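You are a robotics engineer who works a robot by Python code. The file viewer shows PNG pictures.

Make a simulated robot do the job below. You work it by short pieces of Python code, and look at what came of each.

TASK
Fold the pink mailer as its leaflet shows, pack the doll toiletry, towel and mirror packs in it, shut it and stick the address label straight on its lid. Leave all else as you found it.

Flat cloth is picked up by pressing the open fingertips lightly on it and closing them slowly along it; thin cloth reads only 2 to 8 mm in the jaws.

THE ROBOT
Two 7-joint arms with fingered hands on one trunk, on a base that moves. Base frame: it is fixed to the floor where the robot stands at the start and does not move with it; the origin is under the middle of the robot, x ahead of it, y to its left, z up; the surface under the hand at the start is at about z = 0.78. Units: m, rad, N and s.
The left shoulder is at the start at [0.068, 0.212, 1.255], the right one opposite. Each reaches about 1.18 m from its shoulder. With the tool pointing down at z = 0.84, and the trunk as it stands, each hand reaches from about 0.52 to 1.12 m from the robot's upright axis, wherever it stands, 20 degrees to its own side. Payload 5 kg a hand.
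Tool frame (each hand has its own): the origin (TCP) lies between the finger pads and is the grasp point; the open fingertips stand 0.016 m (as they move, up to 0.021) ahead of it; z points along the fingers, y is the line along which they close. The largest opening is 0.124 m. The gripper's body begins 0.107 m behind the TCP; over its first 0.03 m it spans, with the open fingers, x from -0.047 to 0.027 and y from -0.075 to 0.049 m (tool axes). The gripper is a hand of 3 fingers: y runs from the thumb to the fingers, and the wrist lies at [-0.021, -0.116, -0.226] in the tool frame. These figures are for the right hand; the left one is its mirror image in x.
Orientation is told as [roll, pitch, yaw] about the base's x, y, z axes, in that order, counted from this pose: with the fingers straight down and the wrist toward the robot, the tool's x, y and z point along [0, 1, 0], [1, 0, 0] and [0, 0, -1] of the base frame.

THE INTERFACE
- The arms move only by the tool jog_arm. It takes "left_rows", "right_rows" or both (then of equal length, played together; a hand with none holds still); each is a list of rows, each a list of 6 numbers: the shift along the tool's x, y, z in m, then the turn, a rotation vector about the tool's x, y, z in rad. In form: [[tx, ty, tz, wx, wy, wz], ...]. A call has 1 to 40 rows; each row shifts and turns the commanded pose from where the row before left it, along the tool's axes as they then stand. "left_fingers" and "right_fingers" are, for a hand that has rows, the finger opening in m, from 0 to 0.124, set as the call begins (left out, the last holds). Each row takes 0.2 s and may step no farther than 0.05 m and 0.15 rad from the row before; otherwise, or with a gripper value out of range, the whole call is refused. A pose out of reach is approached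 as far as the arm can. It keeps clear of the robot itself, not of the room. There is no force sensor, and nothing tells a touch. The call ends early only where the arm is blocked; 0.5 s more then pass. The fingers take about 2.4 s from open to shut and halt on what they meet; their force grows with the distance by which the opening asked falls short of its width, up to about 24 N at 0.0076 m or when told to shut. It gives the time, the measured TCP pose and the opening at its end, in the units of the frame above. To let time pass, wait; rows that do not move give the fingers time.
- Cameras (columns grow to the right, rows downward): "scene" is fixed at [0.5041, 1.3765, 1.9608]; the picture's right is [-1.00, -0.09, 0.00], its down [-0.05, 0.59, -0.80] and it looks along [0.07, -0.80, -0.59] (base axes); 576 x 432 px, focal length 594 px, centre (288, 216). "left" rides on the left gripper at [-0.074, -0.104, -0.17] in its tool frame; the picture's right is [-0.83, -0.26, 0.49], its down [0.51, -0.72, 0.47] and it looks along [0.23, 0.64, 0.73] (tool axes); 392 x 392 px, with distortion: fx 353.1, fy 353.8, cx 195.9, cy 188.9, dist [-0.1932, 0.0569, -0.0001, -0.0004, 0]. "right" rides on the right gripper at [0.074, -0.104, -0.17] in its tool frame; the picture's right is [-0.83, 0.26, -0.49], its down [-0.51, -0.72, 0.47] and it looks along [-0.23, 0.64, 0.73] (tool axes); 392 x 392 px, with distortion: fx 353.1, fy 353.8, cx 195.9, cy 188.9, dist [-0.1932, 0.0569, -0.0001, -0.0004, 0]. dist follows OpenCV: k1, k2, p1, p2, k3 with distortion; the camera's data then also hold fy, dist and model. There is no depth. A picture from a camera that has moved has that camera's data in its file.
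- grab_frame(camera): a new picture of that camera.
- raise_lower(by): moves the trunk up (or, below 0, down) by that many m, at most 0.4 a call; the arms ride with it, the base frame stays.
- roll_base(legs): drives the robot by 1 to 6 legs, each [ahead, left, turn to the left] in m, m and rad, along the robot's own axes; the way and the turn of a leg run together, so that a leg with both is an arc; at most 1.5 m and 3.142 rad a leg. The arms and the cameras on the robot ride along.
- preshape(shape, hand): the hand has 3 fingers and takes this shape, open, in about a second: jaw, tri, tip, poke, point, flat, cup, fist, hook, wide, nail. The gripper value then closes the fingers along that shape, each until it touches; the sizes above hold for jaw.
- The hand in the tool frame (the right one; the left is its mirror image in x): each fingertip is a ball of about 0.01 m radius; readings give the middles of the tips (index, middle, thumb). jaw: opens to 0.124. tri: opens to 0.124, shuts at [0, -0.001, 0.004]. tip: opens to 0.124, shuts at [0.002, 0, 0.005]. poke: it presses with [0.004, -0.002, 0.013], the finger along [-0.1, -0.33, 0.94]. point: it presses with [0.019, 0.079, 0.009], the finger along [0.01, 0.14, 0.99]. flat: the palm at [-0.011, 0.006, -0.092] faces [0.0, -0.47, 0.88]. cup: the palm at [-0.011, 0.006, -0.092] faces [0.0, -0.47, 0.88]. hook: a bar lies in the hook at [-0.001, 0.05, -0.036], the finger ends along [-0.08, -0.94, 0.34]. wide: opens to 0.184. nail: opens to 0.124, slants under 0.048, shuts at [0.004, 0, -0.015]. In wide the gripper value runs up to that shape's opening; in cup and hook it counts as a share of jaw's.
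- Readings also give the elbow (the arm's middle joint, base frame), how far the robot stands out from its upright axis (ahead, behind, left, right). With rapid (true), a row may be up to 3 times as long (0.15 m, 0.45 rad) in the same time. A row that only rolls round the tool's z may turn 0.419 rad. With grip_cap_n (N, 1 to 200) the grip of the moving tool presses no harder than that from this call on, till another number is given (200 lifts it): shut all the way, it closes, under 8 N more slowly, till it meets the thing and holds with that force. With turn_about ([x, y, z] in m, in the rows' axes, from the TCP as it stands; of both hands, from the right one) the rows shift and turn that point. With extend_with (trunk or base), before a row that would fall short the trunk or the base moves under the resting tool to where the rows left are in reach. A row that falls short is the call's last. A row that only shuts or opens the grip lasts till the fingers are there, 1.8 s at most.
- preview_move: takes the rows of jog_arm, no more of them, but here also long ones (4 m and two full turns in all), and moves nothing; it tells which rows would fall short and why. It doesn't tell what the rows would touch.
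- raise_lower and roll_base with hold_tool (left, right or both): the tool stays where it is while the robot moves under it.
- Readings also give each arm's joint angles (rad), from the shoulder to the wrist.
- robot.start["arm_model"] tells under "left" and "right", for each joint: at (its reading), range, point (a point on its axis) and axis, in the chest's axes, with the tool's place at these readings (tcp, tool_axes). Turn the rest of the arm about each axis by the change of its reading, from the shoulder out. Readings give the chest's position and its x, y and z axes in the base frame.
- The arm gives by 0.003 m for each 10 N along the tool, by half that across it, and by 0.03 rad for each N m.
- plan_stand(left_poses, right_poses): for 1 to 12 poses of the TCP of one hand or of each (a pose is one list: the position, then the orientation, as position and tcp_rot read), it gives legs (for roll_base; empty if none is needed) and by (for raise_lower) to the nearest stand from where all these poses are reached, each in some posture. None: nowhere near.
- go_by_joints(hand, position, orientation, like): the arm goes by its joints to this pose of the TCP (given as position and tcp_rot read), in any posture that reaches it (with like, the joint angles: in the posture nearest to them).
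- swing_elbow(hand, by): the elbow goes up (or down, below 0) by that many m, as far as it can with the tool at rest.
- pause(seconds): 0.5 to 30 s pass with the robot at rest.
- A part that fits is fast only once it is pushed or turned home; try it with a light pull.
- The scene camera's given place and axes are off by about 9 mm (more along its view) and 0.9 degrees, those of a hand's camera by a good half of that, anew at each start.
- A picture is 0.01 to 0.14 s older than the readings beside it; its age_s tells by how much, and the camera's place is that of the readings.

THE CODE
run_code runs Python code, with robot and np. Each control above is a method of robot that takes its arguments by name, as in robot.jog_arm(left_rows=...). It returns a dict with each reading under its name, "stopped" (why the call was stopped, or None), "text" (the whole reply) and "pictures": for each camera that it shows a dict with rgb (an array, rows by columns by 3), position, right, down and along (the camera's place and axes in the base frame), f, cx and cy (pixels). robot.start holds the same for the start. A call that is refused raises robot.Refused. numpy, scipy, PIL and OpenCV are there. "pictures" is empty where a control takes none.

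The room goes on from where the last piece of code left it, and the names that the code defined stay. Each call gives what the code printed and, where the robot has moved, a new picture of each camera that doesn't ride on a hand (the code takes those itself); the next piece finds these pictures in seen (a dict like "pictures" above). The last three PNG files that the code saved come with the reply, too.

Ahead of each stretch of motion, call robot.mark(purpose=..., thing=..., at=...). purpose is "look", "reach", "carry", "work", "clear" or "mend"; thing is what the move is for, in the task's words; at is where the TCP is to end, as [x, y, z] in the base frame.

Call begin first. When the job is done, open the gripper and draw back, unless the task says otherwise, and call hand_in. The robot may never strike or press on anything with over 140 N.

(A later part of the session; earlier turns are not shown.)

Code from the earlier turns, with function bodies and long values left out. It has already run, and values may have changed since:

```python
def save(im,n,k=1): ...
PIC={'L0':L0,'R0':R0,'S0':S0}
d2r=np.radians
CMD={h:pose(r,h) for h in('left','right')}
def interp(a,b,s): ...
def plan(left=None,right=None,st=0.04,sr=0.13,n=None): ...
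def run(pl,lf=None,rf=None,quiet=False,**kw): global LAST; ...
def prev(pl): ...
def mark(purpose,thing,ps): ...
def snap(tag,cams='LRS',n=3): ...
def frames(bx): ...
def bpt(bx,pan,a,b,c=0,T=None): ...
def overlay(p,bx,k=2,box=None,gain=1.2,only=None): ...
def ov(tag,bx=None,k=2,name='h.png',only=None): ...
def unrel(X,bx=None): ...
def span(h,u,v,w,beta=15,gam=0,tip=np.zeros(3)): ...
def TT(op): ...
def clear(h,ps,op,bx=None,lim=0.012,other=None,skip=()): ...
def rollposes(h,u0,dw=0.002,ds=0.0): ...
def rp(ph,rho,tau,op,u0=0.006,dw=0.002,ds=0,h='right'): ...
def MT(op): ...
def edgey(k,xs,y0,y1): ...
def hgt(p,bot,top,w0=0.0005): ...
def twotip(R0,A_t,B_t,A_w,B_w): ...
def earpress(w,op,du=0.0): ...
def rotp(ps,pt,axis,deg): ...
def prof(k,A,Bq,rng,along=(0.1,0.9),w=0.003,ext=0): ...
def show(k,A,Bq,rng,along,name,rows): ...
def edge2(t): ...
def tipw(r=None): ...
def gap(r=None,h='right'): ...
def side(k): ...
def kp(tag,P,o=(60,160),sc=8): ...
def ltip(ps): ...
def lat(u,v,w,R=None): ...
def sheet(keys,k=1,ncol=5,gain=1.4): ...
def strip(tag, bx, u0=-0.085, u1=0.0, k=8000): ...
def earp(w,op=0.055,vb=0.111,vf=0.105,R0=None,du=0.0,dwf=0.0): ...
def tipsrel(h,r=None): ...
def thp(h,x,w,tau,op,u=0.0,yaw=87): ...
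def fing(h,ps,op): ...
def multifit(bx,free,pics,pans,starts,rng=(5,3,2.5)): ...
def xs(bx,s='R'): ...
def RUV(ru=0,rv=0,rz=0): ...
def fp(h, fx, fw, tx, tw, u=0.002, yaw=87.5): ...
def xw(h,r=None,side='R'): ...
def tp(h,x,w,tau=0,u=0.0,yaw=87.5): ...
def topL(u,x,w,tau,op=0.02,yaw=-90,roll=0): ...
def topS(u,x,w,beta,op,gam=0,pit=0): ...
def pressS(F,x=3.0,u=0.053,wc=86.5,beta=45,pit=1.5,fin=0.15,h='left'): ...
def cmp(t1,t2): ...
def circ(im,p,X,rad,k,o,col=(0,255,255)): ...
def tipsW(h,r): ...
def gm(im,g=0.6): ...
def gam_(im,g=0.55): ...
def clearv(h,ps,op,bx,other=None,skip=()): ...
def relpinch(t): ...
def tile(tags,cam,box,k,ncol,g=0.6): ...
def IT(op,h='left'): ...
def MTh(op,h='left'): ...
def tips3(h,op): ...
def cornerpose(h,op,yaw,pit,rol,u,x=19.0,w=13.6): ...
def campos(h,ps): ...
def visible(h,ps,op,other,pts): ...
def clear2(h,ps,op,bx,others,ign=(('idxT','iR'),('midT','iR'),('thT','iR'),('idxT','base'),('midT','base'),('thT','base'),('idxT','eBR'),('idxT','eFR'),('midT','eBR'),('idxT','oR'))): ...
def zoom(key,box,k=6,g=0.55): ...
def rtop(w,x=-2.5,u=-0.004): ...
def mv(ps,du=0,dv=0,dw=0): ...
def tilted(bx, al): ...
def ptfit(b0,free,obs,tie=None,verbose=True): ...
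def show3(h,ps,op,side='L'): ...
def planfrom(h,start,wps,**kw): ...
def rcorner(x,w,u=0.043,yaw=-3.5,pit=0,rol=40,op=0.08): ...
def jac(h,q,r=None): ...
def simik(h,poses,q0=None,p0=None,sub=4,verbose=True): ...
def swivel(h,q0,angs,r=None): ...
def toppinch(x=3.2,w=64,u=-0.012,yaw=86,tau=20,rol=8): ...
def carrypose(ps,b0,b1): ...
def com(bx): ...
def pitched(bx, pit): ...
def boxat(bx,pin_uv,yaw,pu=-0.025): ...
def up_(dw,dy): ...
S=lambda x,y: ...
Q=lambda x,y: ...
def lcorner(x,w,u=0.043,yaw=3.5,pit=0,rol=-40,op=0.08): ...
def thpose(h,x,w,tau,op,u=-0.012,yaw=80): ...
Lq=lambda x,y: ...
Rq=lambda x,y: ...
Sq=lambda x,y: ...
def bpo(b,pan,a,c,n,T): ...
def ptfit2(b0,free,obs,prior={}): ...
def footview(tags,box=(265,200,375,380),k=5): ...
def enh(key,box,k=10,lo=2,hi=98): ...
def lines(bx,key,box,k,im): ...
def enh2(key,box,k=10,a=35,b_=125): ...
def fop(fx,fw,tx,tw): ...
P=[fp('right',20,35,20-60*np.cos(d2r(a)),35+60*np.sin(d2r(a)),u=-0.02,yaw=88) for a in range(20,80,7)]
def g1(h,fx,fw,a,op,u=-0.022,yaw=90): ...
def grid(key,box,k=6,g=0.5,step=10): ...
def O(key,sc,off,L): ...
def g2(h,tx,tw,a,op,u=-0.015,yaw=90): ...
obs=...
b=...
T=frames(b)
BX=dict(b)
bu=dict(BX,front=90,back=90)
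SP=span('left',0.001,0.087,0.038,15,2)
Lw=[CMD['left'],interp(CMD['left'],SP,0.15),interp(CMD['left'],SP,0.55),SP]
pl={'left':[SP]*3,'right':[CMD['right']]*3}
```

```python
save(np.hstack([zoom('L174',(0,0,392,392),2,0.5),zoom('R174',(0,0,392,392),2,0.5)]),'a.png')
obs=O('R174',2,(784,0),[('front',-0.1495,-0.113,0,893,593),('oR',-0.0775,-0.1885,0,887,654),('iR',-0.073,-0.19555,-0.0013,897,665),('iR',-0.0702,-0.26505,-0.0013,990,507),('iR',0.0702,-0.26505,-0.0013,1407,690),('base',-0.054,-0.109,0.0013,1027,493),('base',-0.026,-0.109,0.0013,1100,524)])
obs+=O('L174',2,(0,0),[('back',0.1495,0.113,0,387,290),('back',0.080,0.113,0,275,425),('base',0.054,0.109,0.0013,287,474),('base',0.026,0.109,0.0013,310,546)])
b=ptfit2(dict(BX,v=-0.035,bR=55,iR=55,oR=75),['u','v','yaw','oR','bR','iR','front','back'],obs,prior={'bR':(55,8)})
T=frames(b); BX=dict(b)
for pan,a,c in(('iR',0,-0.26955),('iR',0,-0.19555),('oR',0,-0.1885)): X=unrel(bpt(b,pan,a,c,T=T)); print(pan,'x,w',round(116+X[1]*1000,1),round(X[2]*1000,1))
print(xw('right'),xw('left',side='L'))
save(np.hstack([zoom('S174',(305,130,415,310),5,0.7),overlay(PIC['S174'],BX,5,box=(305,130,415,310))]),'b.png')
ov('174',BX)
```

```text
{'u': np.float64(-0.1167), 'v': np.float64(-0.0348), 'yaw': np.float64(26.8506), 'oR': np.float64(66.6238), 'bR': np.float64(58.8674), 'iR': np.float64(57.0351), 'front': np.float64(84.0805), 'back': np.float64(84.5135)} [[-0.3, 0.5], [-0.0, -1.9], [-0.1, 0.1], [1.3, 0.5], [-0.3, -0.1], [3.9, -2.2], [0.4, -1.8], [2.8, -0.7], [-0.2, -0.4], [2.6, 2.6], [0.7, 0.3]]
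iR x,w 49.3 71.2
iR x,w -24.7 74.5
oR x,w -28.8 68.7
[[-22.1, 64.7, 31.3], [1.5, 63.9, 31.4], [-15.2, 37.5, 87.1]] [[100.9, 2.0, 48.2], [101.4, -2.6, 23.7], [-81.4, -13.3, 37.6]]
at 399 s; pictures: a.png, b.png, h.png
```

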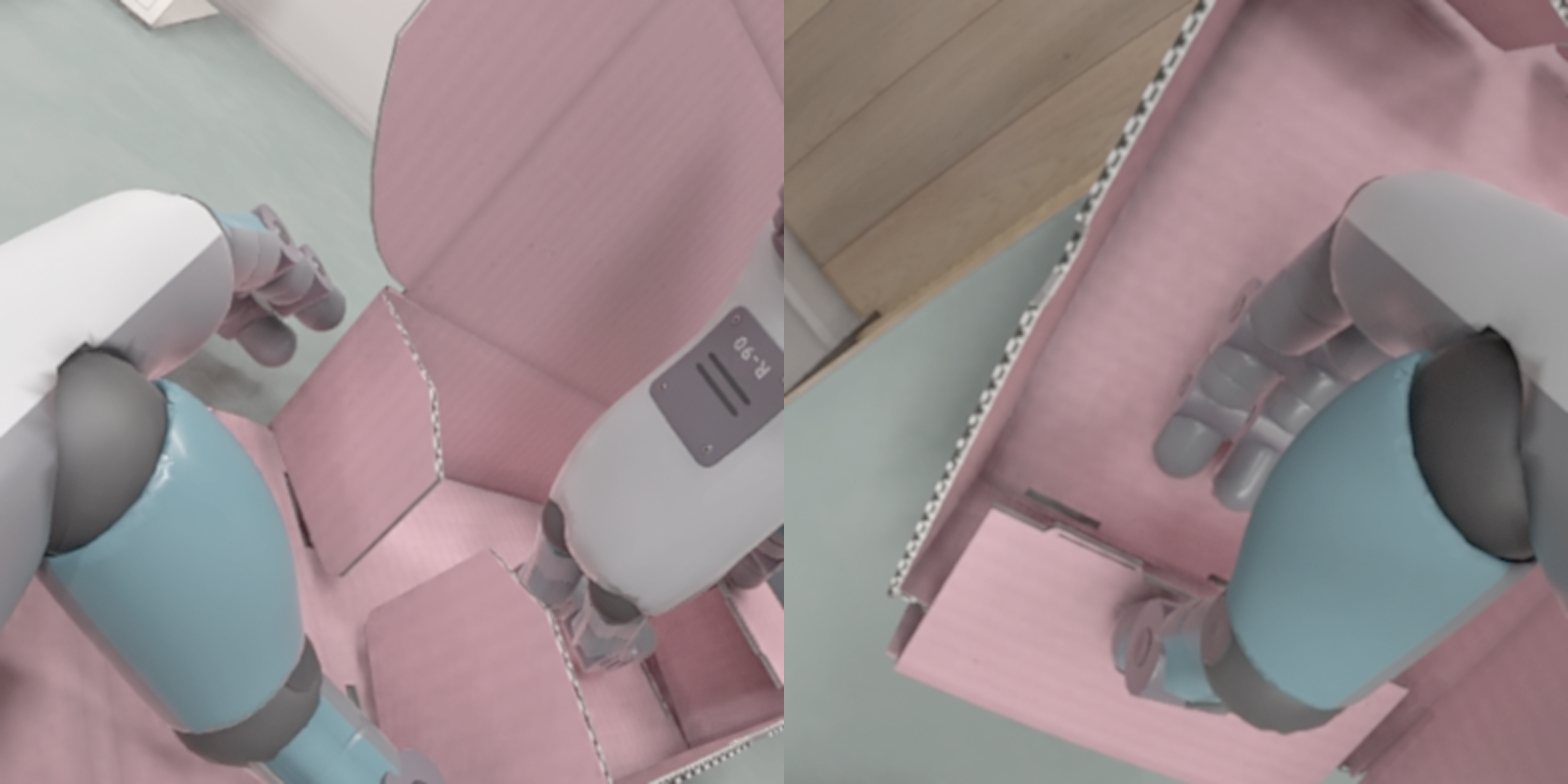

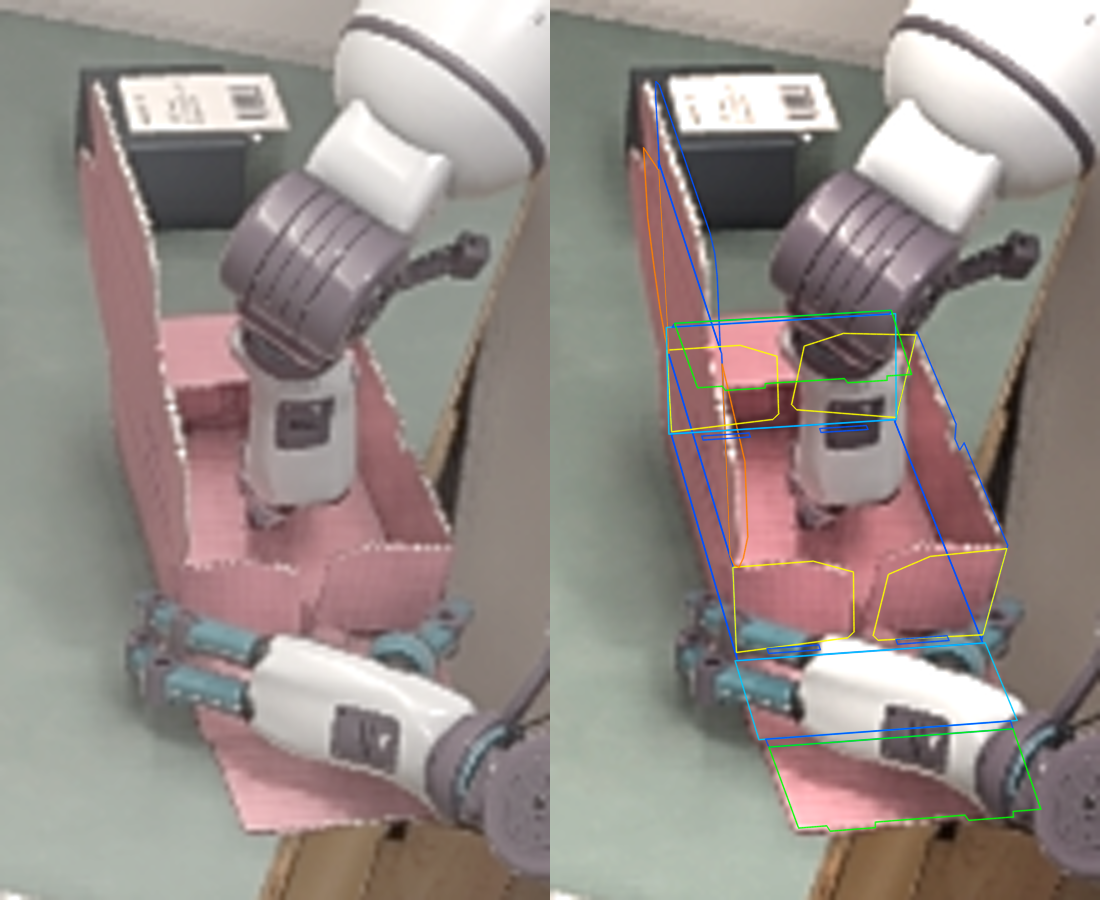

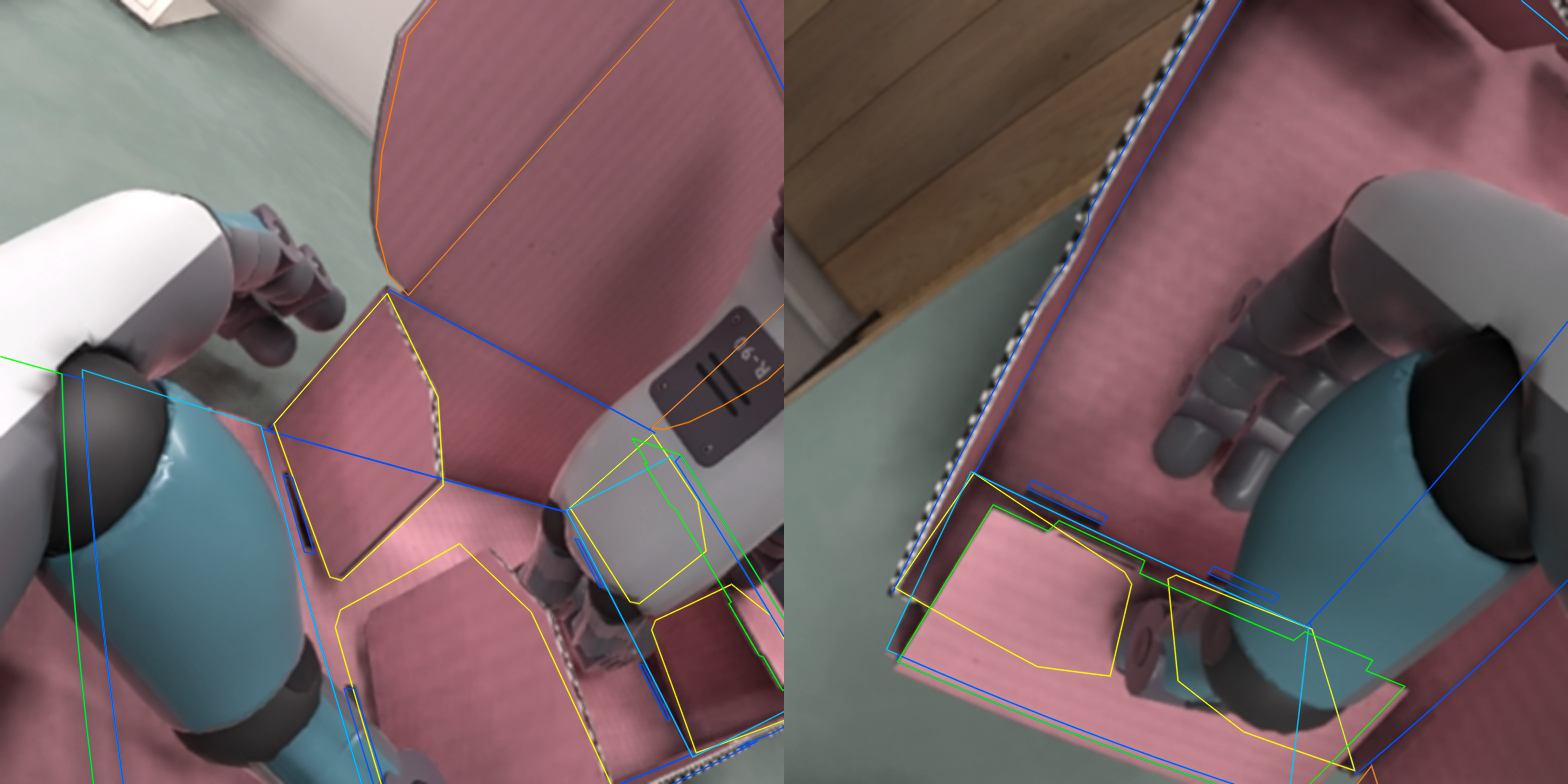

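```python
BX.update(back=83.5)
SP=span('left',0.0015,0.086,0.038,15,5)
Lw=[mv(CMD['left'],0,5,0),mv(interp(CMD['left'],span('left',0.0015,0.125,0.038,15,5),0.5),0,3,0),span('left',0.0015,0.125,0.038,15,5),span('left',0.0015,0.118,0.038,15,5),span('left',0.0015,0.105,0.038,15,5),span('left',0.0015,0.094,0.038,15,5),SP]
for p in Lw: print(show3('left',p,0.184),clear('left',p,0.184,lim=0.009,other=(CMD['right'],0.041)))
mark('mend','pink mailer front and back walls',SP)
pl={'left':Lw,'right':[CMD['right']]*len(Lw)}; prev(pl); run(pl,lf=0.184)
print(xw('left',side='L'),xw('right'))
snap('175',n=4); ov('175',BX)
```

```text
[[113.0, -11.0, 52.0], [114.0, -17.0, 27.0], [-90.0, -31.0, 43.0]] 
[[109.0, -14.0, 52.0], [109.0, -20.0, 27.0], [-95.0, -35.0, 43.0]] 
[[104.0, -16.0, 52.0], [105.0, -23.0, 27.0], [-99.0, -37.0, 43.0]] 
[[104.0, -9.0, 52.0], [105.0, -16.0, 27.0], [-99.0, -30.0, 43.0]] 
[[104.0, 4.0, 52.0], [105.0, -3.0, 27.0], [-99.0, -17.0, 43.0]] 
[[104.0, 15.0, 52.0], [105.0, 8.0, 27.0], [-99.0, -6.0, 43.0]] thT-eFL:7 thT-front:7 idx-back:8 idx-eBL:8
[[104.0, 23.0, 52.0], [105.0, 16.0, 27.0], [-99.0, 2.0, 43.0]] thT-eFL:1 thT-front:1 idx-eBL:5 idx-back:5
every row is in reach
left fingertips at the last pose, as now bent (base frame): [[0.477, -0.041, 0.829], [0.477, -0.037, 0.805], [0.295, -0.064, 0.819]]
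right fingertips at the last pose, as now bent (base frame): [[0.395, -0.199, 0.81], [0.419, -0.195, 0.81], [0.408, -0.225, 0.866]]
t 400.6 stopped None
left [-0.1558  0.0427  0.0386] [ 22.3  -0.3 -75.1] err mm [-1.6  0.2  0.6] deg 0.6 open 0.1838 elbow [-0.64  0.53  0.03] q [0.646, 0.274, -0.826, 1.838, -0.372, -0.517, 2.119]
   tips [[-0.0693, 0.0963, 0.0527], [-0.0697, 0.1015, 0.0283], [-0.2584, 0.0216, 0.0436]]
right [-0.102  -0.0952  0.0604] [113.8  62.9  -0.2] err mm [-0.8  0.5  1.2] deg 0.2 open 0.0427 elbow [-0.34 -0.25  0.52] q [-0.963, 2.513, 0.867, 1.745, -1.906, 1.264, 2.403]
   tips [[-0.1132, -0.0905, 0.0314], [-0.0918, -0.0805, 0.0315], [-0.0954, -0.111, 0.0881]]
EXTRA ["left joints allow a turn about the tool's z of: [5.236, -2.618]", "right joints allow a turn about the tool's z of: [0.524, -0.524]"]
[[101.4, 20.4, 52.7], [103.5, 15.6, 28.3], [-101.0, 1.6, 43.6]] [[-22.1, 64.8, 31.4], [1.5, 64.0, 31.5], [-15.5, 38.4, 88.1]]
at 401 s; pictures: scene, h.png
```

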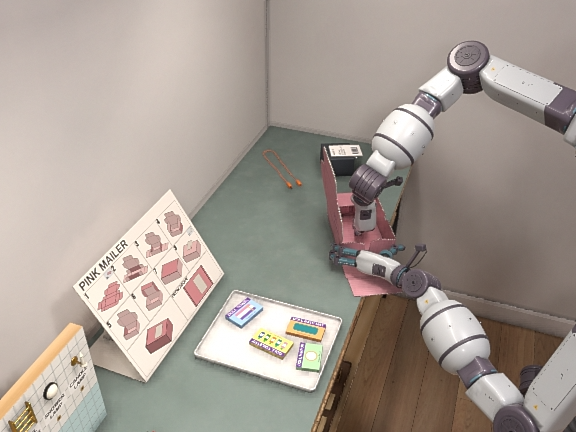

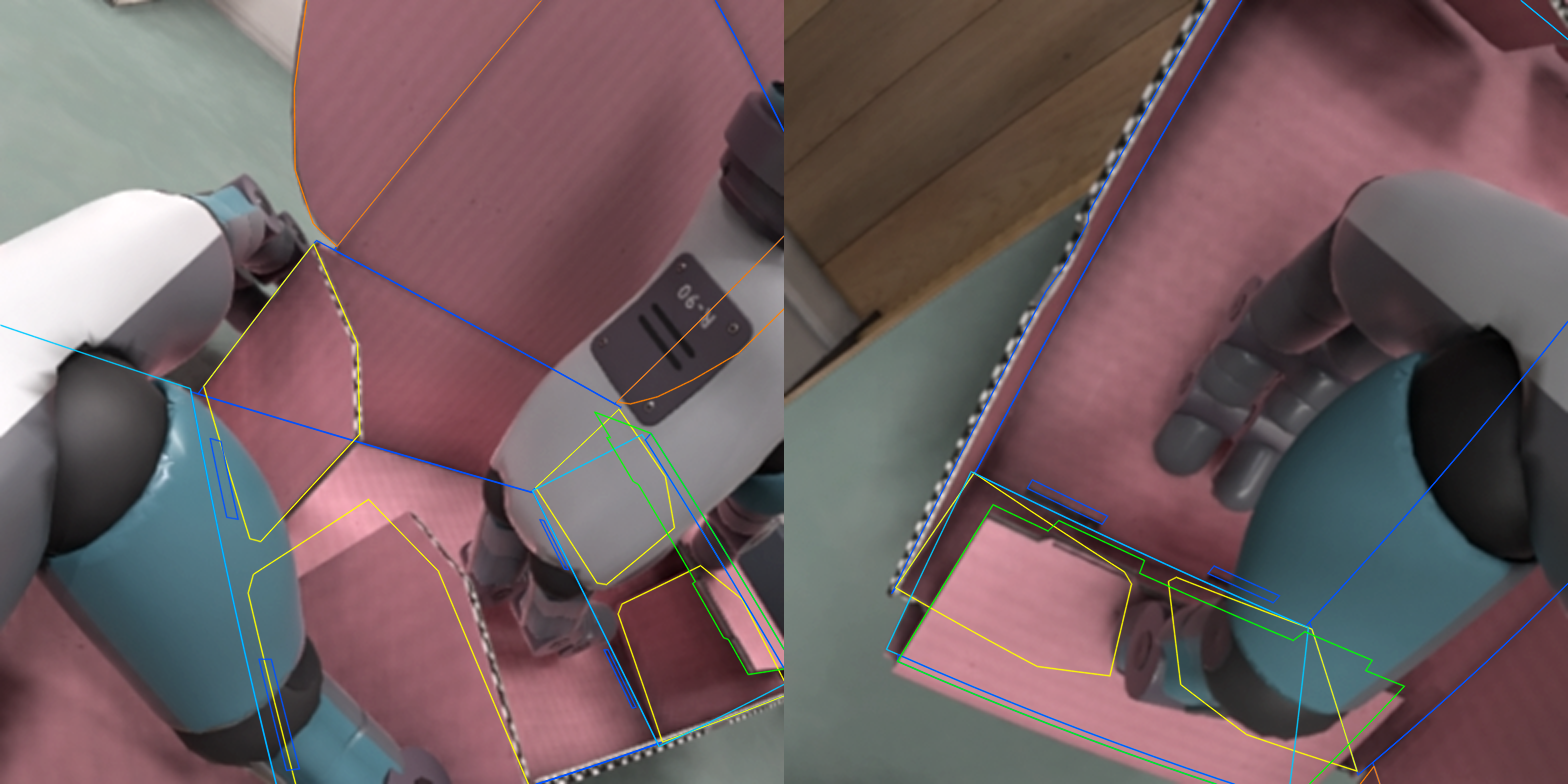

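```python
mark('work','pink mailer front and back walls',SP)
p=mv(SP,0,-1.5,0)
pl={'left':[p]*3,'right':[CMD['right']]*3}
run(pl,lf=0.157)
print(xw('left',side='L'),xw('right'))
snap('176',n=4); ov('176',dict(BX,front=90,back=90))
```

```text
t 401.8 stopped None
left [-0.1559  0.041   0.0379] [ 22.5  -0.2 -75.1] err mm [-2.4 -0.3 -0.1] deg 0.7 open 0.1682 elbow [-0.65  0.52  0.02] q [0.646, 0.271, -0.824, 1.836, -0.374, -0.517, 2.119]
   tips [[-0.0756, 0.0829, 0.0495], [-0.0778, 0.0866, 0.0256], [-0.245, 0.0154, 0.0405]]
right [-0.102  -0.0951  0.0602] [113.8  62.9  -0.2] err mm [-0.8  0.6  1. ] deg 0.2 open 0.0414 elbow [-0.34 -0.25  0.52] q [-0.963, 2.513, 0.867, 1.745, -1.906, 1.264, 2.403]
   tips [[-0.1132, -0.0904, 0.0312], [-0.0918, -0.0804, 0.0313], [-0.0961, -0.1116, 0.087]]
EXTRA ["left joints allow a turn about the tool's z of: [5.236, -2.618]", "right joints allow a turn about the tool's z of: [0.524, -0.524]"]
[[89.8, 29.5, 49.5], [89.5, 25.2, 25.6], [-91.9, 13.2, 40.5]] [[-22.0, 64.9, 31.2], [1.6, 64.1, 31.3], [-16.4, 38.2, 87.0]]
at 402 s; pictures: scene, h.png
```

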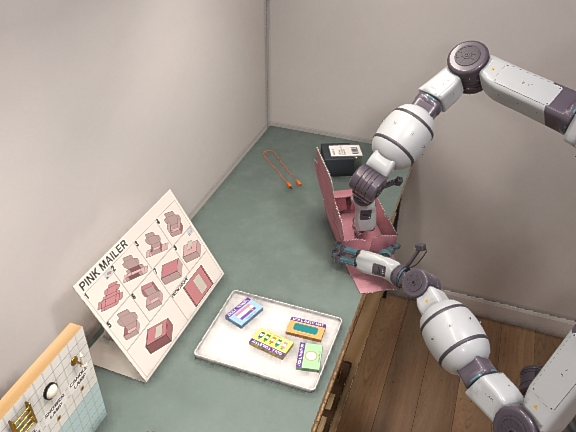

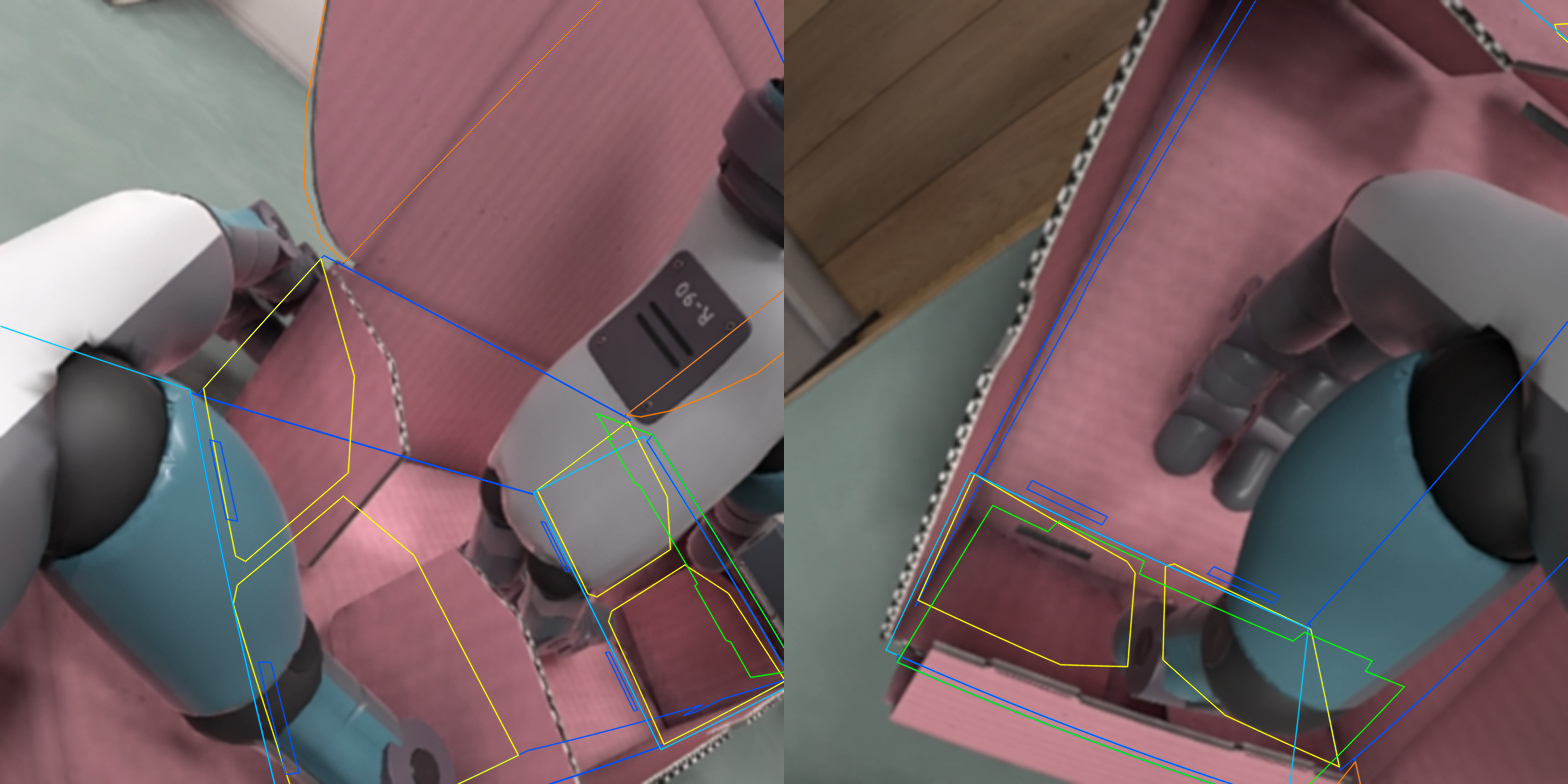

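```python
save(np.vstack([np.hstack([zoom('L'+t,bx_,5,0.45) for t in ('127','128','129','130','131')]) for bx_ in ((170,190,245,392),)]),'a.png')
save(np.hstack([zoom('L'+t,(262,312,322,372),6,0.5) for t in ('127','128','129','130','131')]),'b.png')
```

```text
at 402 s; pictures: a.png, b.png
```

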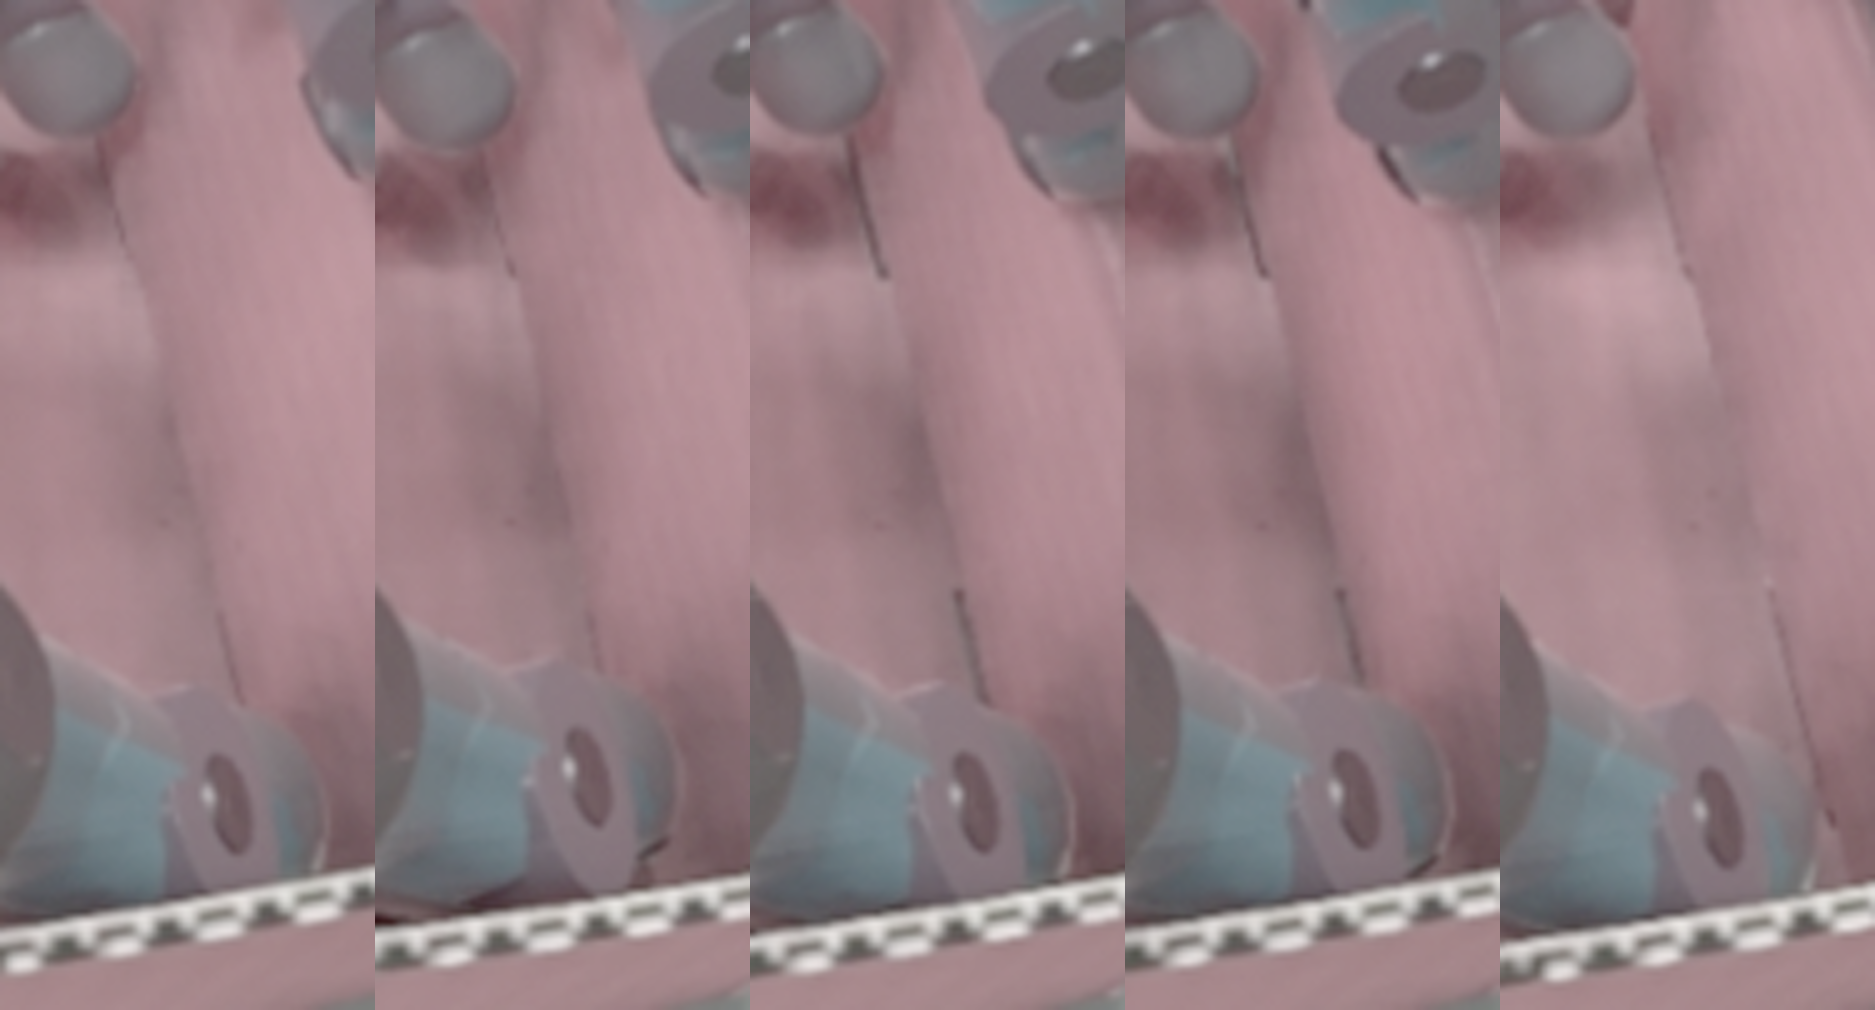

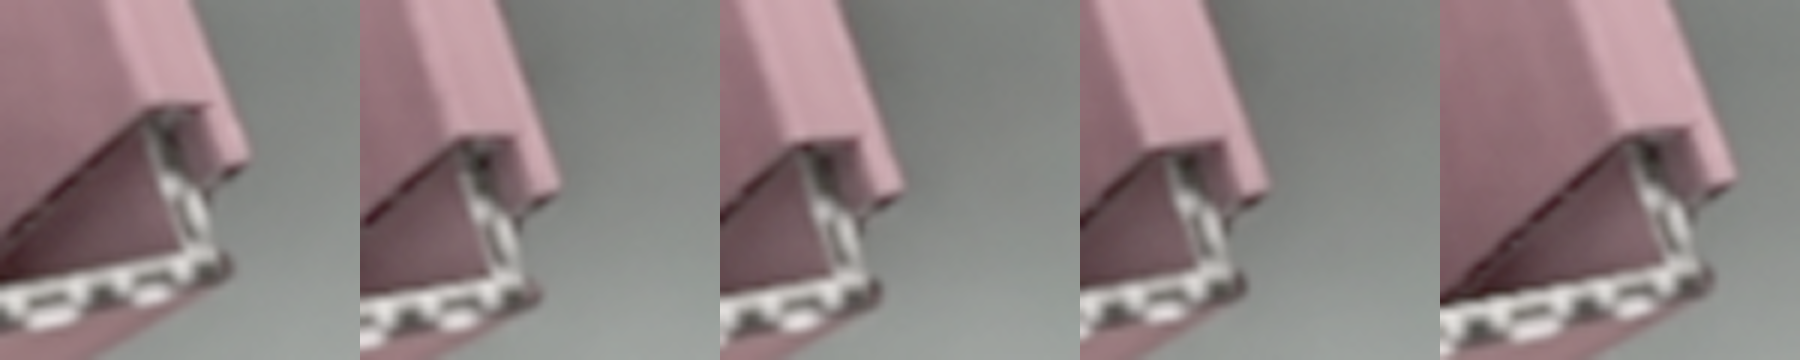

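```python
obs=O('R176',2,(784,0),[('front',-0.1495,-0.113,0,886,636),('oR',-0.0775,-0.1885,0,884,703),('iR',-0.073,-0.19555,-0.0013,891,716),('iR',-0.0702,-0.26505,-0.0013,929,647),('base',-0.054,-0.109,0.0013,1016,528),('base',-0.026,-0.109,0.0013,1091,556),('base',0.026,0.109,0.0013,1525,107)])
obs+=O('L176',2,(0,0),[('back',0.1495,0.113,0,333,268),('lid',0.1485,0.105,0,353,268)])
b=ptfit2(dict(BX,v=-0.05,bR=55,iR=55,oR=55,yaw=30),['u','v','yaw','oR','bR','iR','front','back'],obs,prior={'bR':(56,4),'back':(86,4)})
T=frames(b); BX=dict(b)
def sect(b):
    T=frames(b)
    return [(pan,round(116+unrel(bpt(b,pan,a,c,T=T))[1]*1000,1),round(bpt(b,pan,a,c,T=T)[2]*1000,1)) for pan,a,c in(('oR',0,-0.1885),('iR',0,-0.19555),('iR',0,-0.26955))]
print(sect(b)); print(xw('right'),xw('left',side='L'))
ov('176',BX)
save(np.hstack([zoom('S176',(305,130,415,310),5,0.7),overlay(PIC['S176'],BX,5,box=(305,130,415,310))]),'b.png')
```

```text
{'u': np.float64(-0.1137), 'v': np.float64(-0.0518), 'yaw': np.float64(31.1427), 'oR': np.float64(59.2547), 'bR': np.float64(57.3536), 'iR': np.float64(45.5656), 'front': np.float64(85.0871), 'back': np.float64(74.1705)} [[-0.5, 5.7], [-0.4, -1.9], [-0.3, 0.4], [0.5, 0.2], [2.2, 0.8], [-2.2, -0.1], [0.9, -4.4], [2.2, -4.5], [-0.3, 0.7]]
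[('oR', np.float64(-37.1), np.float64(64.5)), ('iR', np.float64(-33.9), np.float64(70.8)), ('iR', np.float64(36.5), np.float64(93.5))]
[[-19.5, 82.7, 31.2], [3.9, 80.2, 31.3], [-15.9, 55.7, 87.0]] [[102.3, 20.4, 49.5], [102.3, 16.1, 25.6], [-77.7, -9.4, 40.5]]
at 402 s; pictures: h.png, b.png
```

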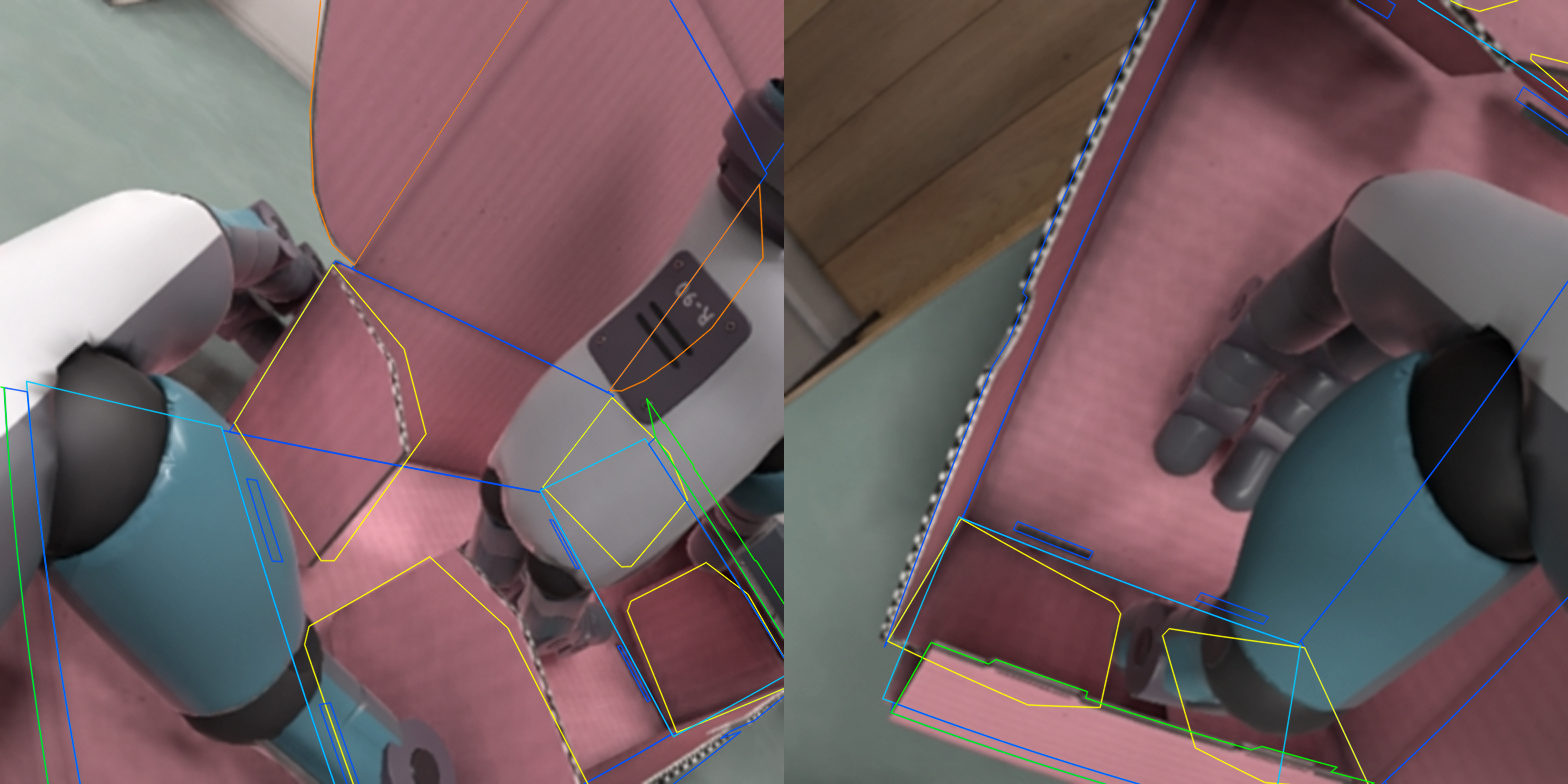

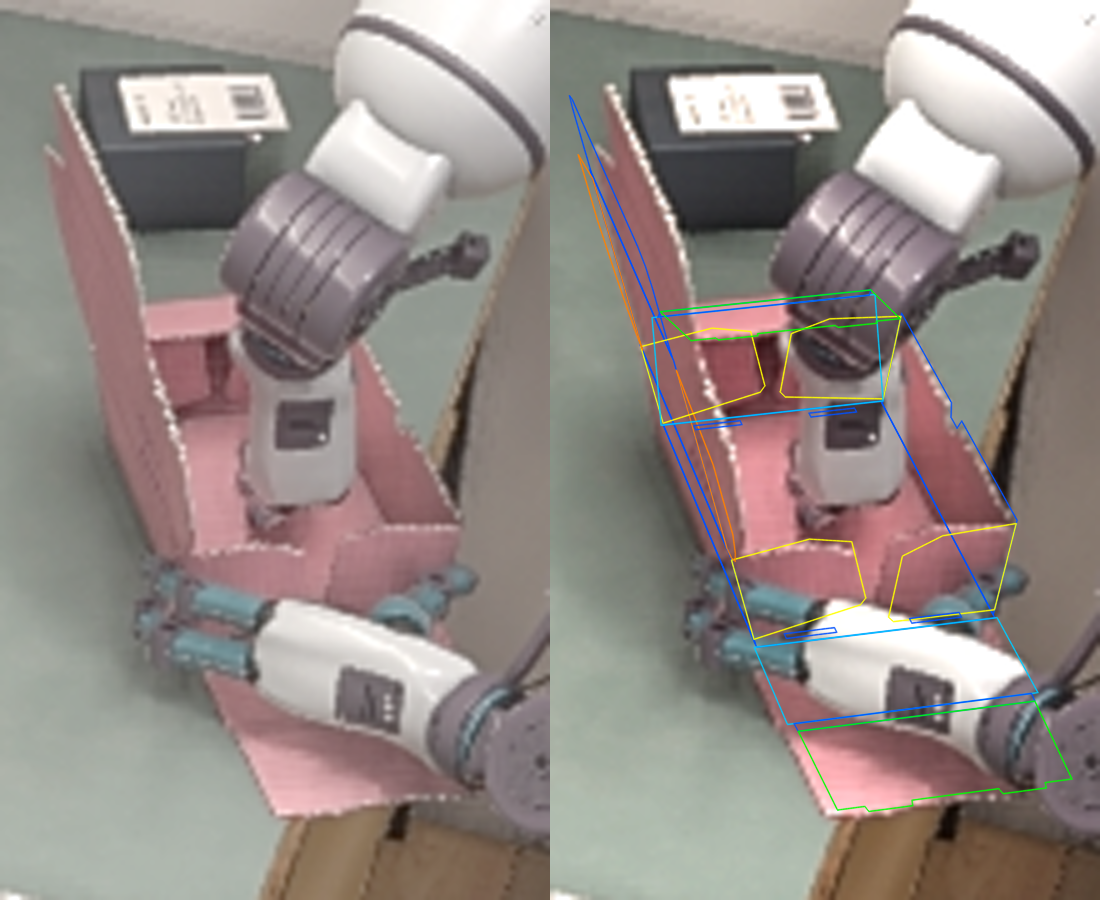

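```python
BX.update(back=79,v=-0.0505)
OPW=0.07
def g3(h,tx,tw,tau,op,u=-0.012,yaw=86):
    d=op*1000+21; return fp(h,tx+d*np.cos(d2r(tau)),tw+d*np.sin(d2r(tau)),tx,tw,u=u,yaw=yaw)
Rw=[g3('right',62,118,-61,0.05,-0.018,86),g3('right',35,140,-42,0.064,-0.016,86),g3('right',-12,138,-18,OPW,-0.014,86),g3('right',-52,112,8,OPW),g3('right',-62,78,25,OPW),g3('right',-58,58,34,OPW)]
P=planfrom('right',CMD['right'],Rw,0.035,0.13)
Lend=span('left',0.0,0.125,0.038,15,0)
for p in P: print(show3('right',p,OPW,'R'),clear('right',p,OPW,other=(Lend,0.184)))
q=simik('right',P)
print(show3('left',Lend,0.184),show3('left',CMD['left'],0.184))
```

```text
Traceback (most recent call last):
  File "code321", line 6, in <module>
    P=planfrom('right',CMD['right'],Rw,0.035,0.13)
TypeError: planfrom() takes 3 positional arguments but 5 were given
at 402 s; pictures: none, as the robot has not moved
```

```python
P=plan(right=Rw,st=0.035)['right']
Lend=span('left',0.0,0.125,0.038,15,0)
for p in P: print(show3('right',p,OPW,'R'),clear('right',p,OPW,other=(Lend,0.184)))
q=simik('right',P)
print(show3('left',Lend,0.184),show3('left',CMD['left'],0.184))
```

```text
[[-25.0, 101.0, 48.0], [-0.0, 99.0, 48.0], [-19.0, 57.0, 127.0]] 
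[[-24.0, 101.0, 61.0], [1.0, 99.0, 61.0], [-19.0, 47.0, 134.0]] 
[[-23.0, 101.0, 74.0], [2.0, 99.0, 74.0], [-19.0, 38.0, 139.0]] 
[[-22.0, 97.0, 85.0], [3.0, 95.0, 85.0], [-18.0, 27.0, 142.0]] 
[[-21.0, 90.0, 93.0], [3.0, 88.0, 93.0], [-18.0, 13.0, 141.0]] 
[[-21.0, 82.0, 102.0], [4.0, 80.0, 102.0], [-17.0, -1.0, 140.0]] 
[[-20.0, 73.0, 110.0], [5.0, 71.0, 110.0], [-17.0, -14.0, 137.0]] 
[[-19.0, 64.0, 114.0], [6.0, 62.0, 114.0], [-16.0, -26.0, 130.0]] 
[[-19.0, 54.0, 118.0], [6.0, 52.0, 118.0], [-16.0, -37.0, 123.0]] 
[[-18.0, 43.0, 122.0], [7.0, 41.0, 122.0], [-15.0, -48.0, 116.0]] 
[[-18.0, 34.0, 122.0], [7.0, 32.0, 122.0], [-15.0, -55.0, 104.0]] 
[[-18.0, 27.0, 119.0], [7.0, 25.0, 119.0], [-15.0, -59.0, 89.0]] 
[[-18.0, 20.0, 114.0], [7.0, 18.0, 114.0], [-15.0, -61.0, 75.0]] 
[[-18.0, 18.0, 108.0], [7.0, 16.0, 108.0], [-15.0, -58.0, 58.0]] idxT-iR:8 thT-bR:11 thT-oR:11
0 [117.  61.  -0.] [-0.87  2.49  0.83  1.82 -1.85  1.23  2.36] dq 0.09 elbow [-0.35 -0.26  0.55] wrist [-0.16  0.05  0.3 ]
1 [117.  53.   0.] [-0.82  2.46  0.81  1.8  -1.71  1.14  2.24] dq 0.14 elbow [-0.37 -0.28  0.57] wrist [-0.14  0.02  0.33]
2 [117.  46.   0.] [-0.8   2.41  0.83  1.76 -1.57  1.1   2.09] dq 0.14 elbow [-0.38 -0.29  0.57] wrist [-0.12 -0.01  0.35]
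3 [117.  39.   0.] [-0.81  2.36  0.87  1.71 -1.43  1.09  1.94] dq 0.15 elbow [-0.4  -0.31  0.57] wrist [-0.1  -0.05  0.36]
4 [117.  32.  -0.] [-0.84  2.31  0.92  1.64 -1.29  1.11  1.78] dq 0.16 elbow [-0.41 -0.33  0.56] wrist [-0.08 -0.09  0.37]
5 [117.  24.  -0.] [-0.87  2.28  0.97  1.56 -1.15  1.15  1.64] dq 0.15 elbow [-0.41 -0.34  0.54] wrist [-0.06 -0.12  0.38]
6 [117.  17.   0.] [-0.92  2.26  1.03  1.46 -1.01  1.21  1.5 ] dq 0.13 elbow [-0.42 -0.34  0.53] wrist [-0.04 -0.16  0.38]
7 [117.  10.  -0.] [-0.97  2.26  1.07  1.35 -0.88  1.28  1.38] dq 0.13 elbow [-0.41 -0.34  0.51] wrist [-0.02 -0.2   0.37]
8 [117.   2.   0.] [-1.02  2.28  1.1   1.23 -0.75  1.37  1.26] dq 0.13 elbow [-0.41 -0.34  0.5 ] wrist [-0.   -0.23  0.35]
9 [117.  -5.   0.] [-1.06  2.31  1.1   1.09 -0.61  1.47  1.15] dq 0.14 elbow [-0.4  -0.33  0.48] wrist [ 0.02 -0.27  0.34]
10 [117. -12.   0.] [-1.1   2.36  1.04  0.93 -0.45  1.58  1.04] dq 0.16 elbow [-0.38 -0.31  0.47] wrist [ 0.03 -0.3   0.31]
11 [117. -19.   0.] [-1.13  2.45  0.89  0.74 -0.21  1.71  0.91] dq 0.24 elbow [-0.36 -0.28  0.45] wrist [ 0.05 -0.33  0.28]
12 [117. -27.   0.] [-1.18  2.59  0.55  0.5   0.2   1.9   0.78] dq 0.41 elbow [-0.33 -0.23  0.43] wrist [ 0.06 -0.35  0.25]
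13 [117. -34.   0.] [-1.32  2.65  0.55  0.28  0.34  2.09  0.8 ] dq 0.23 elbow [-0.33 -0.2   0.36] wrist [ 0.06 -0.36  0.21]
[[102.0, -25.0, 52.0], [102.0, -31.0, 27.0], [-103.0, -28.0, 43.0]] [[116.0, 18.0, 52.0], [118.0, 11.0, 27.0], [-85.0, -19.0, 43.0]]
at 402 s; pictures: none, as the robot has not moved
```

```python
Rw=[g3('right',62,118,-61,0.05,-0.018,86),g3('right',35,140,-42,0.064,-0.016,84),g3('right',-12,138,-18,OPW,-0.012,80),g3('right',-52,112,8,OPW,-0.008,75),g3('right',-62,78,25,OPW,-0.006,71),g3('right',-56,56,35,OPW,-0.006,70)]
P=plan(right=Rw,st=0.04,sr=0.14)['right']
for p in P[-4:]: print(show3('right',p,OPW,'R'),clear('right',p,OPW,other=(Lend,0.184)))
q=simik('right',P)
Lw=[mv(CMD['left'],0,4,0),mv(CMD['left'],0,14,0),span('left',0.004,0.128,0.038,15,3),Lend]
PL_=plan(left=Lw,n=len(P))['left']
pl={'right':P,'left':PL_}; r=prev(pl)
for p in PL_[::2]: print(show3('left',p,0.184),clear('left',p,0.184))
```

```text
[[-4.0, 35.0, 122.0], [20.0, 28.0, 122.0], [-20.0, -53.0, 106.0]] 
[[-2.0, 27.0, 119.0], [21.0, 20.0, 119.0], [-20.0, -57.0, 90.0]] 
[[-1.0, 21.0, 114.0], [22.0, 12.0, 114.0], [-19.0, -59.0, 74.0]] 
[[-2.0, 19.0, 107.0], [22.0, 11.0, 107.0], [-19.0, -54.0, 56.0]] idxT-iR:7 thT-oR:7 thT-bR:7
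0 [117.  60.  -0.] [-0.86  2.49  0.83  1.82 -1.83  1.21  2.35] dq 0.1 elbow [-0.36 -0.26  0.56] wrist [-0.15  0.04  0.31]
1 [116.  52.  -0.] [-0.82  2.45  0.82  1.79 -1.67  1.13  2.22] dq 0.16 elbow [-0.37 -0.28  0.57] wrist [-0.13  0.01  0.33]
2 [115.  44.  -0.] [-0.8   2.39  0.84  1.74 -1.52  1.1   2.07] dq 0.16 elbow [-0.39 -0.3   0.57] wrist [-0.12 -0.02  0.36]
3 [114.  36.  -0.] [-0.82  2.34  0.89  1.68 -1.37  1.09  1.92] dq 0.15 elbow [-0.4  -0.32  0.56] wrist [-0.09 -0.06  0.37]
4 [113.  28.  -0.] [-0.86  2.3   0.95  1.6  -1.22  1.11  1.78] dq 0.15 elbow [-0.41 -0.33  0.55] wrist [-0.07 -0.11  0.38]
5 [111.  20.  -0.] [-0.9   2.26  1.01  1.5  -1.07  1.16  1.65] dq 0.15 elbow [-0.42 -0.34  0.53] wrist [-0.05 -0.15  0.38]
6 [110.  12.  -0.] [-0.96  2.24  1.07  1.4  -0.93  1.2   1.53] dq 0.14 elbow [-0.42 -0.35  0.52] wrist [-0.03 -0.19  0.37]
7 [108.   4.  -0.] [-1.01  2.24  1.1   1.29 -0.79  1.26  1.42] dq 0.14 elbow [-0.42 -0.35  0.5 ] wrist [-0.02 -0.23  0.36]
8 [107.  -4.  -0.] [-1.06  2.25  1.12  1.17 -0.63  1.33  1.31] dq 0.16 elbow [-0.42 -0.35  0.49] wrist [-0.   -0.27  0.34]
9 [105. -11.  -0.] [-1.09  2.28  1.08  1.04 -0.45  1.4   1.2 ] dq 0.18 elbow [-0.41 -0.34  0.47] wrist [ 0.01 -0.31  0.32]
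10 [104. -19.  -0.] [-1.12  2.33  0.98  0.91 -0.23  1.48  1.09] dq 0.22 elbow [-0.39 -0.32  0.46] wrist [ 0.01 -0.34  0.28]
11 [102. -27.  -0.] [-1.13  2.41  0.78  0.76  0.09  1.6   0.96] dq 0.31 elbow [-0.37 -0.29  0.45] wrist [ 0.02 -0.37  0.25]
12 [101. -35.   0.] [-1.16  2.59  0.24  0.61  0.69  1.81  0.79] dq 0.61 elbow [-0.34 -0.24  0.43] wrist [ 0.01 -0.39  0.2 ]
every row is in reach
left fingertips at the last pose, as now bent (base frame): [[0.452, -0.008, 0.829], [0.45, -0.003, 0.805], [0.278, -0.058, 0.82]]
right fingertips at the last pose, as now bent (base frame): [[0.43, -0.265, 0.878], [0.454, -0.267, 0.878], [0.436, -0.317, 0.845]]
[[116.0, 13.0, 52.0], [118.0, 6.0, 27.0], [-85.0, -24.0, 43.0]] 
[[116.0, 3.0, 52.0], [117.0, -3.0, 27.0], [-85.0, -33.0, 43.0]] 
[[113.0, -5.0, 52.0], [114.0, -11.0, 27.0], [-89.0, -34.0, 43.0]] 
[[111.0, -12.0, 52.0], [111.0, -19.0, 27.0], [-92.0, -35.0, 43.0]] 
[[108.0, -20.0, 52.0], [108.0, -26.0, 27.0], [-96.0, -36.0, 43.0]] 
[[105.0, -24.0, 52.0], [105.0, -30.0, 27.0], [-99.0, -33.0, 43.0]] 
[[102.0, -25.0, 52.0], [102.0, -31.0, 27.0], [-103.0, -28.0, 43.0]]
at 402 s; pictures: scene
```

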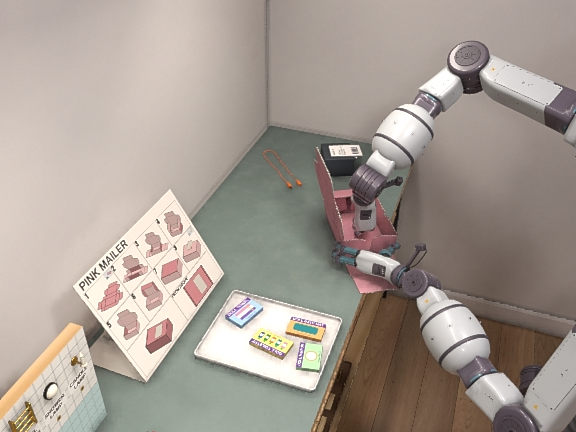

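```python
OPW=0.063
Rw=[g3('right',62,118,-61,0.05,-0.018,86),g3('right',35,138,-42,OPW,-0.016,84),g3('right',-12,136,-18,OPW,-0.012,80),g3('right',-50,112,6,OPW,-0.009,76),g3('right',-60,84,20,OPW,-0.007,73),g3('right',-57,67,28,OPW,-0.006,72)]
P=plan(right=Rw,st=0.04,sr=0.14)['right']
for p in P[-4:]: print(show3('right',p,OPW,'R'),clear('right',p,OPW,other=(Lend,0.184)))
PL_=plan(left=Lw,n=len(P)-4)['left']; PL_=PL_+[PL_[-1]]*4
pl={'right':P,'left':PL_}; r=prev(pl)
if 'every row' in r['text']:
    mark('mend','pink mailer right wall',P[-1])
    run(pl,lf=0.184,rf=OPW); print(xw('right')); snap('177',n=4); ov('177',BX)
    save(np.hstack([zoom('S177',(305,130,415,310),5,0.7),overlay(PIC['S177'],BX,5,box=(305,130,415,310))]),'b.png')
```

```text
[[-8.0, 34.0, 120.0], [16.0, 28.0, 120.0], [-19.0, -49.0, 112.0]] 
[[-6.0, 27.0, 116.0], [18.0, 20.0, 116.0], [-19.0, -54.0, 98.0]] 
[[-4.0, 19.0, 112.0], [20.0, 12.0, 112.0], [-19.0, -58.0, 83.0]] idxT-iR:11
[[-3.0, 18.0, 106.0], [21.0, 10.0, 106.0], [-18.0, -55.0, 67.0]] idxT-iR:6 thT-bR:7 thT-oR:7
every row is in reach
left fingertips at the last pose, as now bent (base frame): [[0.452, -0.008, 0.829], [0.45, -0.003, 0.805], [0.278, -0.058, 0.82]]
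right fingertips at the last pose, as now bent (base frame): [[0.429, -0.265, 0.88], [0.453, -0.266, 0.88], [0.437, -0.32, 0.853]]
t 405.0 stopped None
right [-0.0489 -0.1708  0.0896] [102.9 -28.   -0.2] err mm [-0.7  1.  -0.6] deg 0.4 open 0.0616 elbow [-0.37 -0.29  0.44] q [-1.155, 2.424, 0.78, 0.73, 0.101, 1.634, 0.941]
   tips [[-0.0658, -0.1355, 0.1042], [-0.0427, -0.13, 0.104], [-0.0407, -0.205, 0.0672]]
left [-0.1803  0.0567  0.0377] [ 31.3  -0.3 -74.7] err mm [-2.   0.2 -0.3] deg 0.4 open 0.1836 elbow [-0.71  0.48  0.  ] q [0.489, 0.178, -0.74, 1.915, -0.571, -0.606, 2.129]
   tips [[-0.102, 0.1222, 0.0521], [-0.1041, 0.128, 0.027], [-0.2781, 0.0194, 0.0424]]
EXTRA ["left joints allow a turn about the tool's z of: [5.061, -2.443]", "right joints allow a turn about the tool's z of: [2.094, -0.175]"]
[[-2.9, 18.4, 104.2], [19.6, 11.2, 104.0], [-17.4, -54.0, 67.2]]
at 405 s; pictures: scene, h.png, b.png
```

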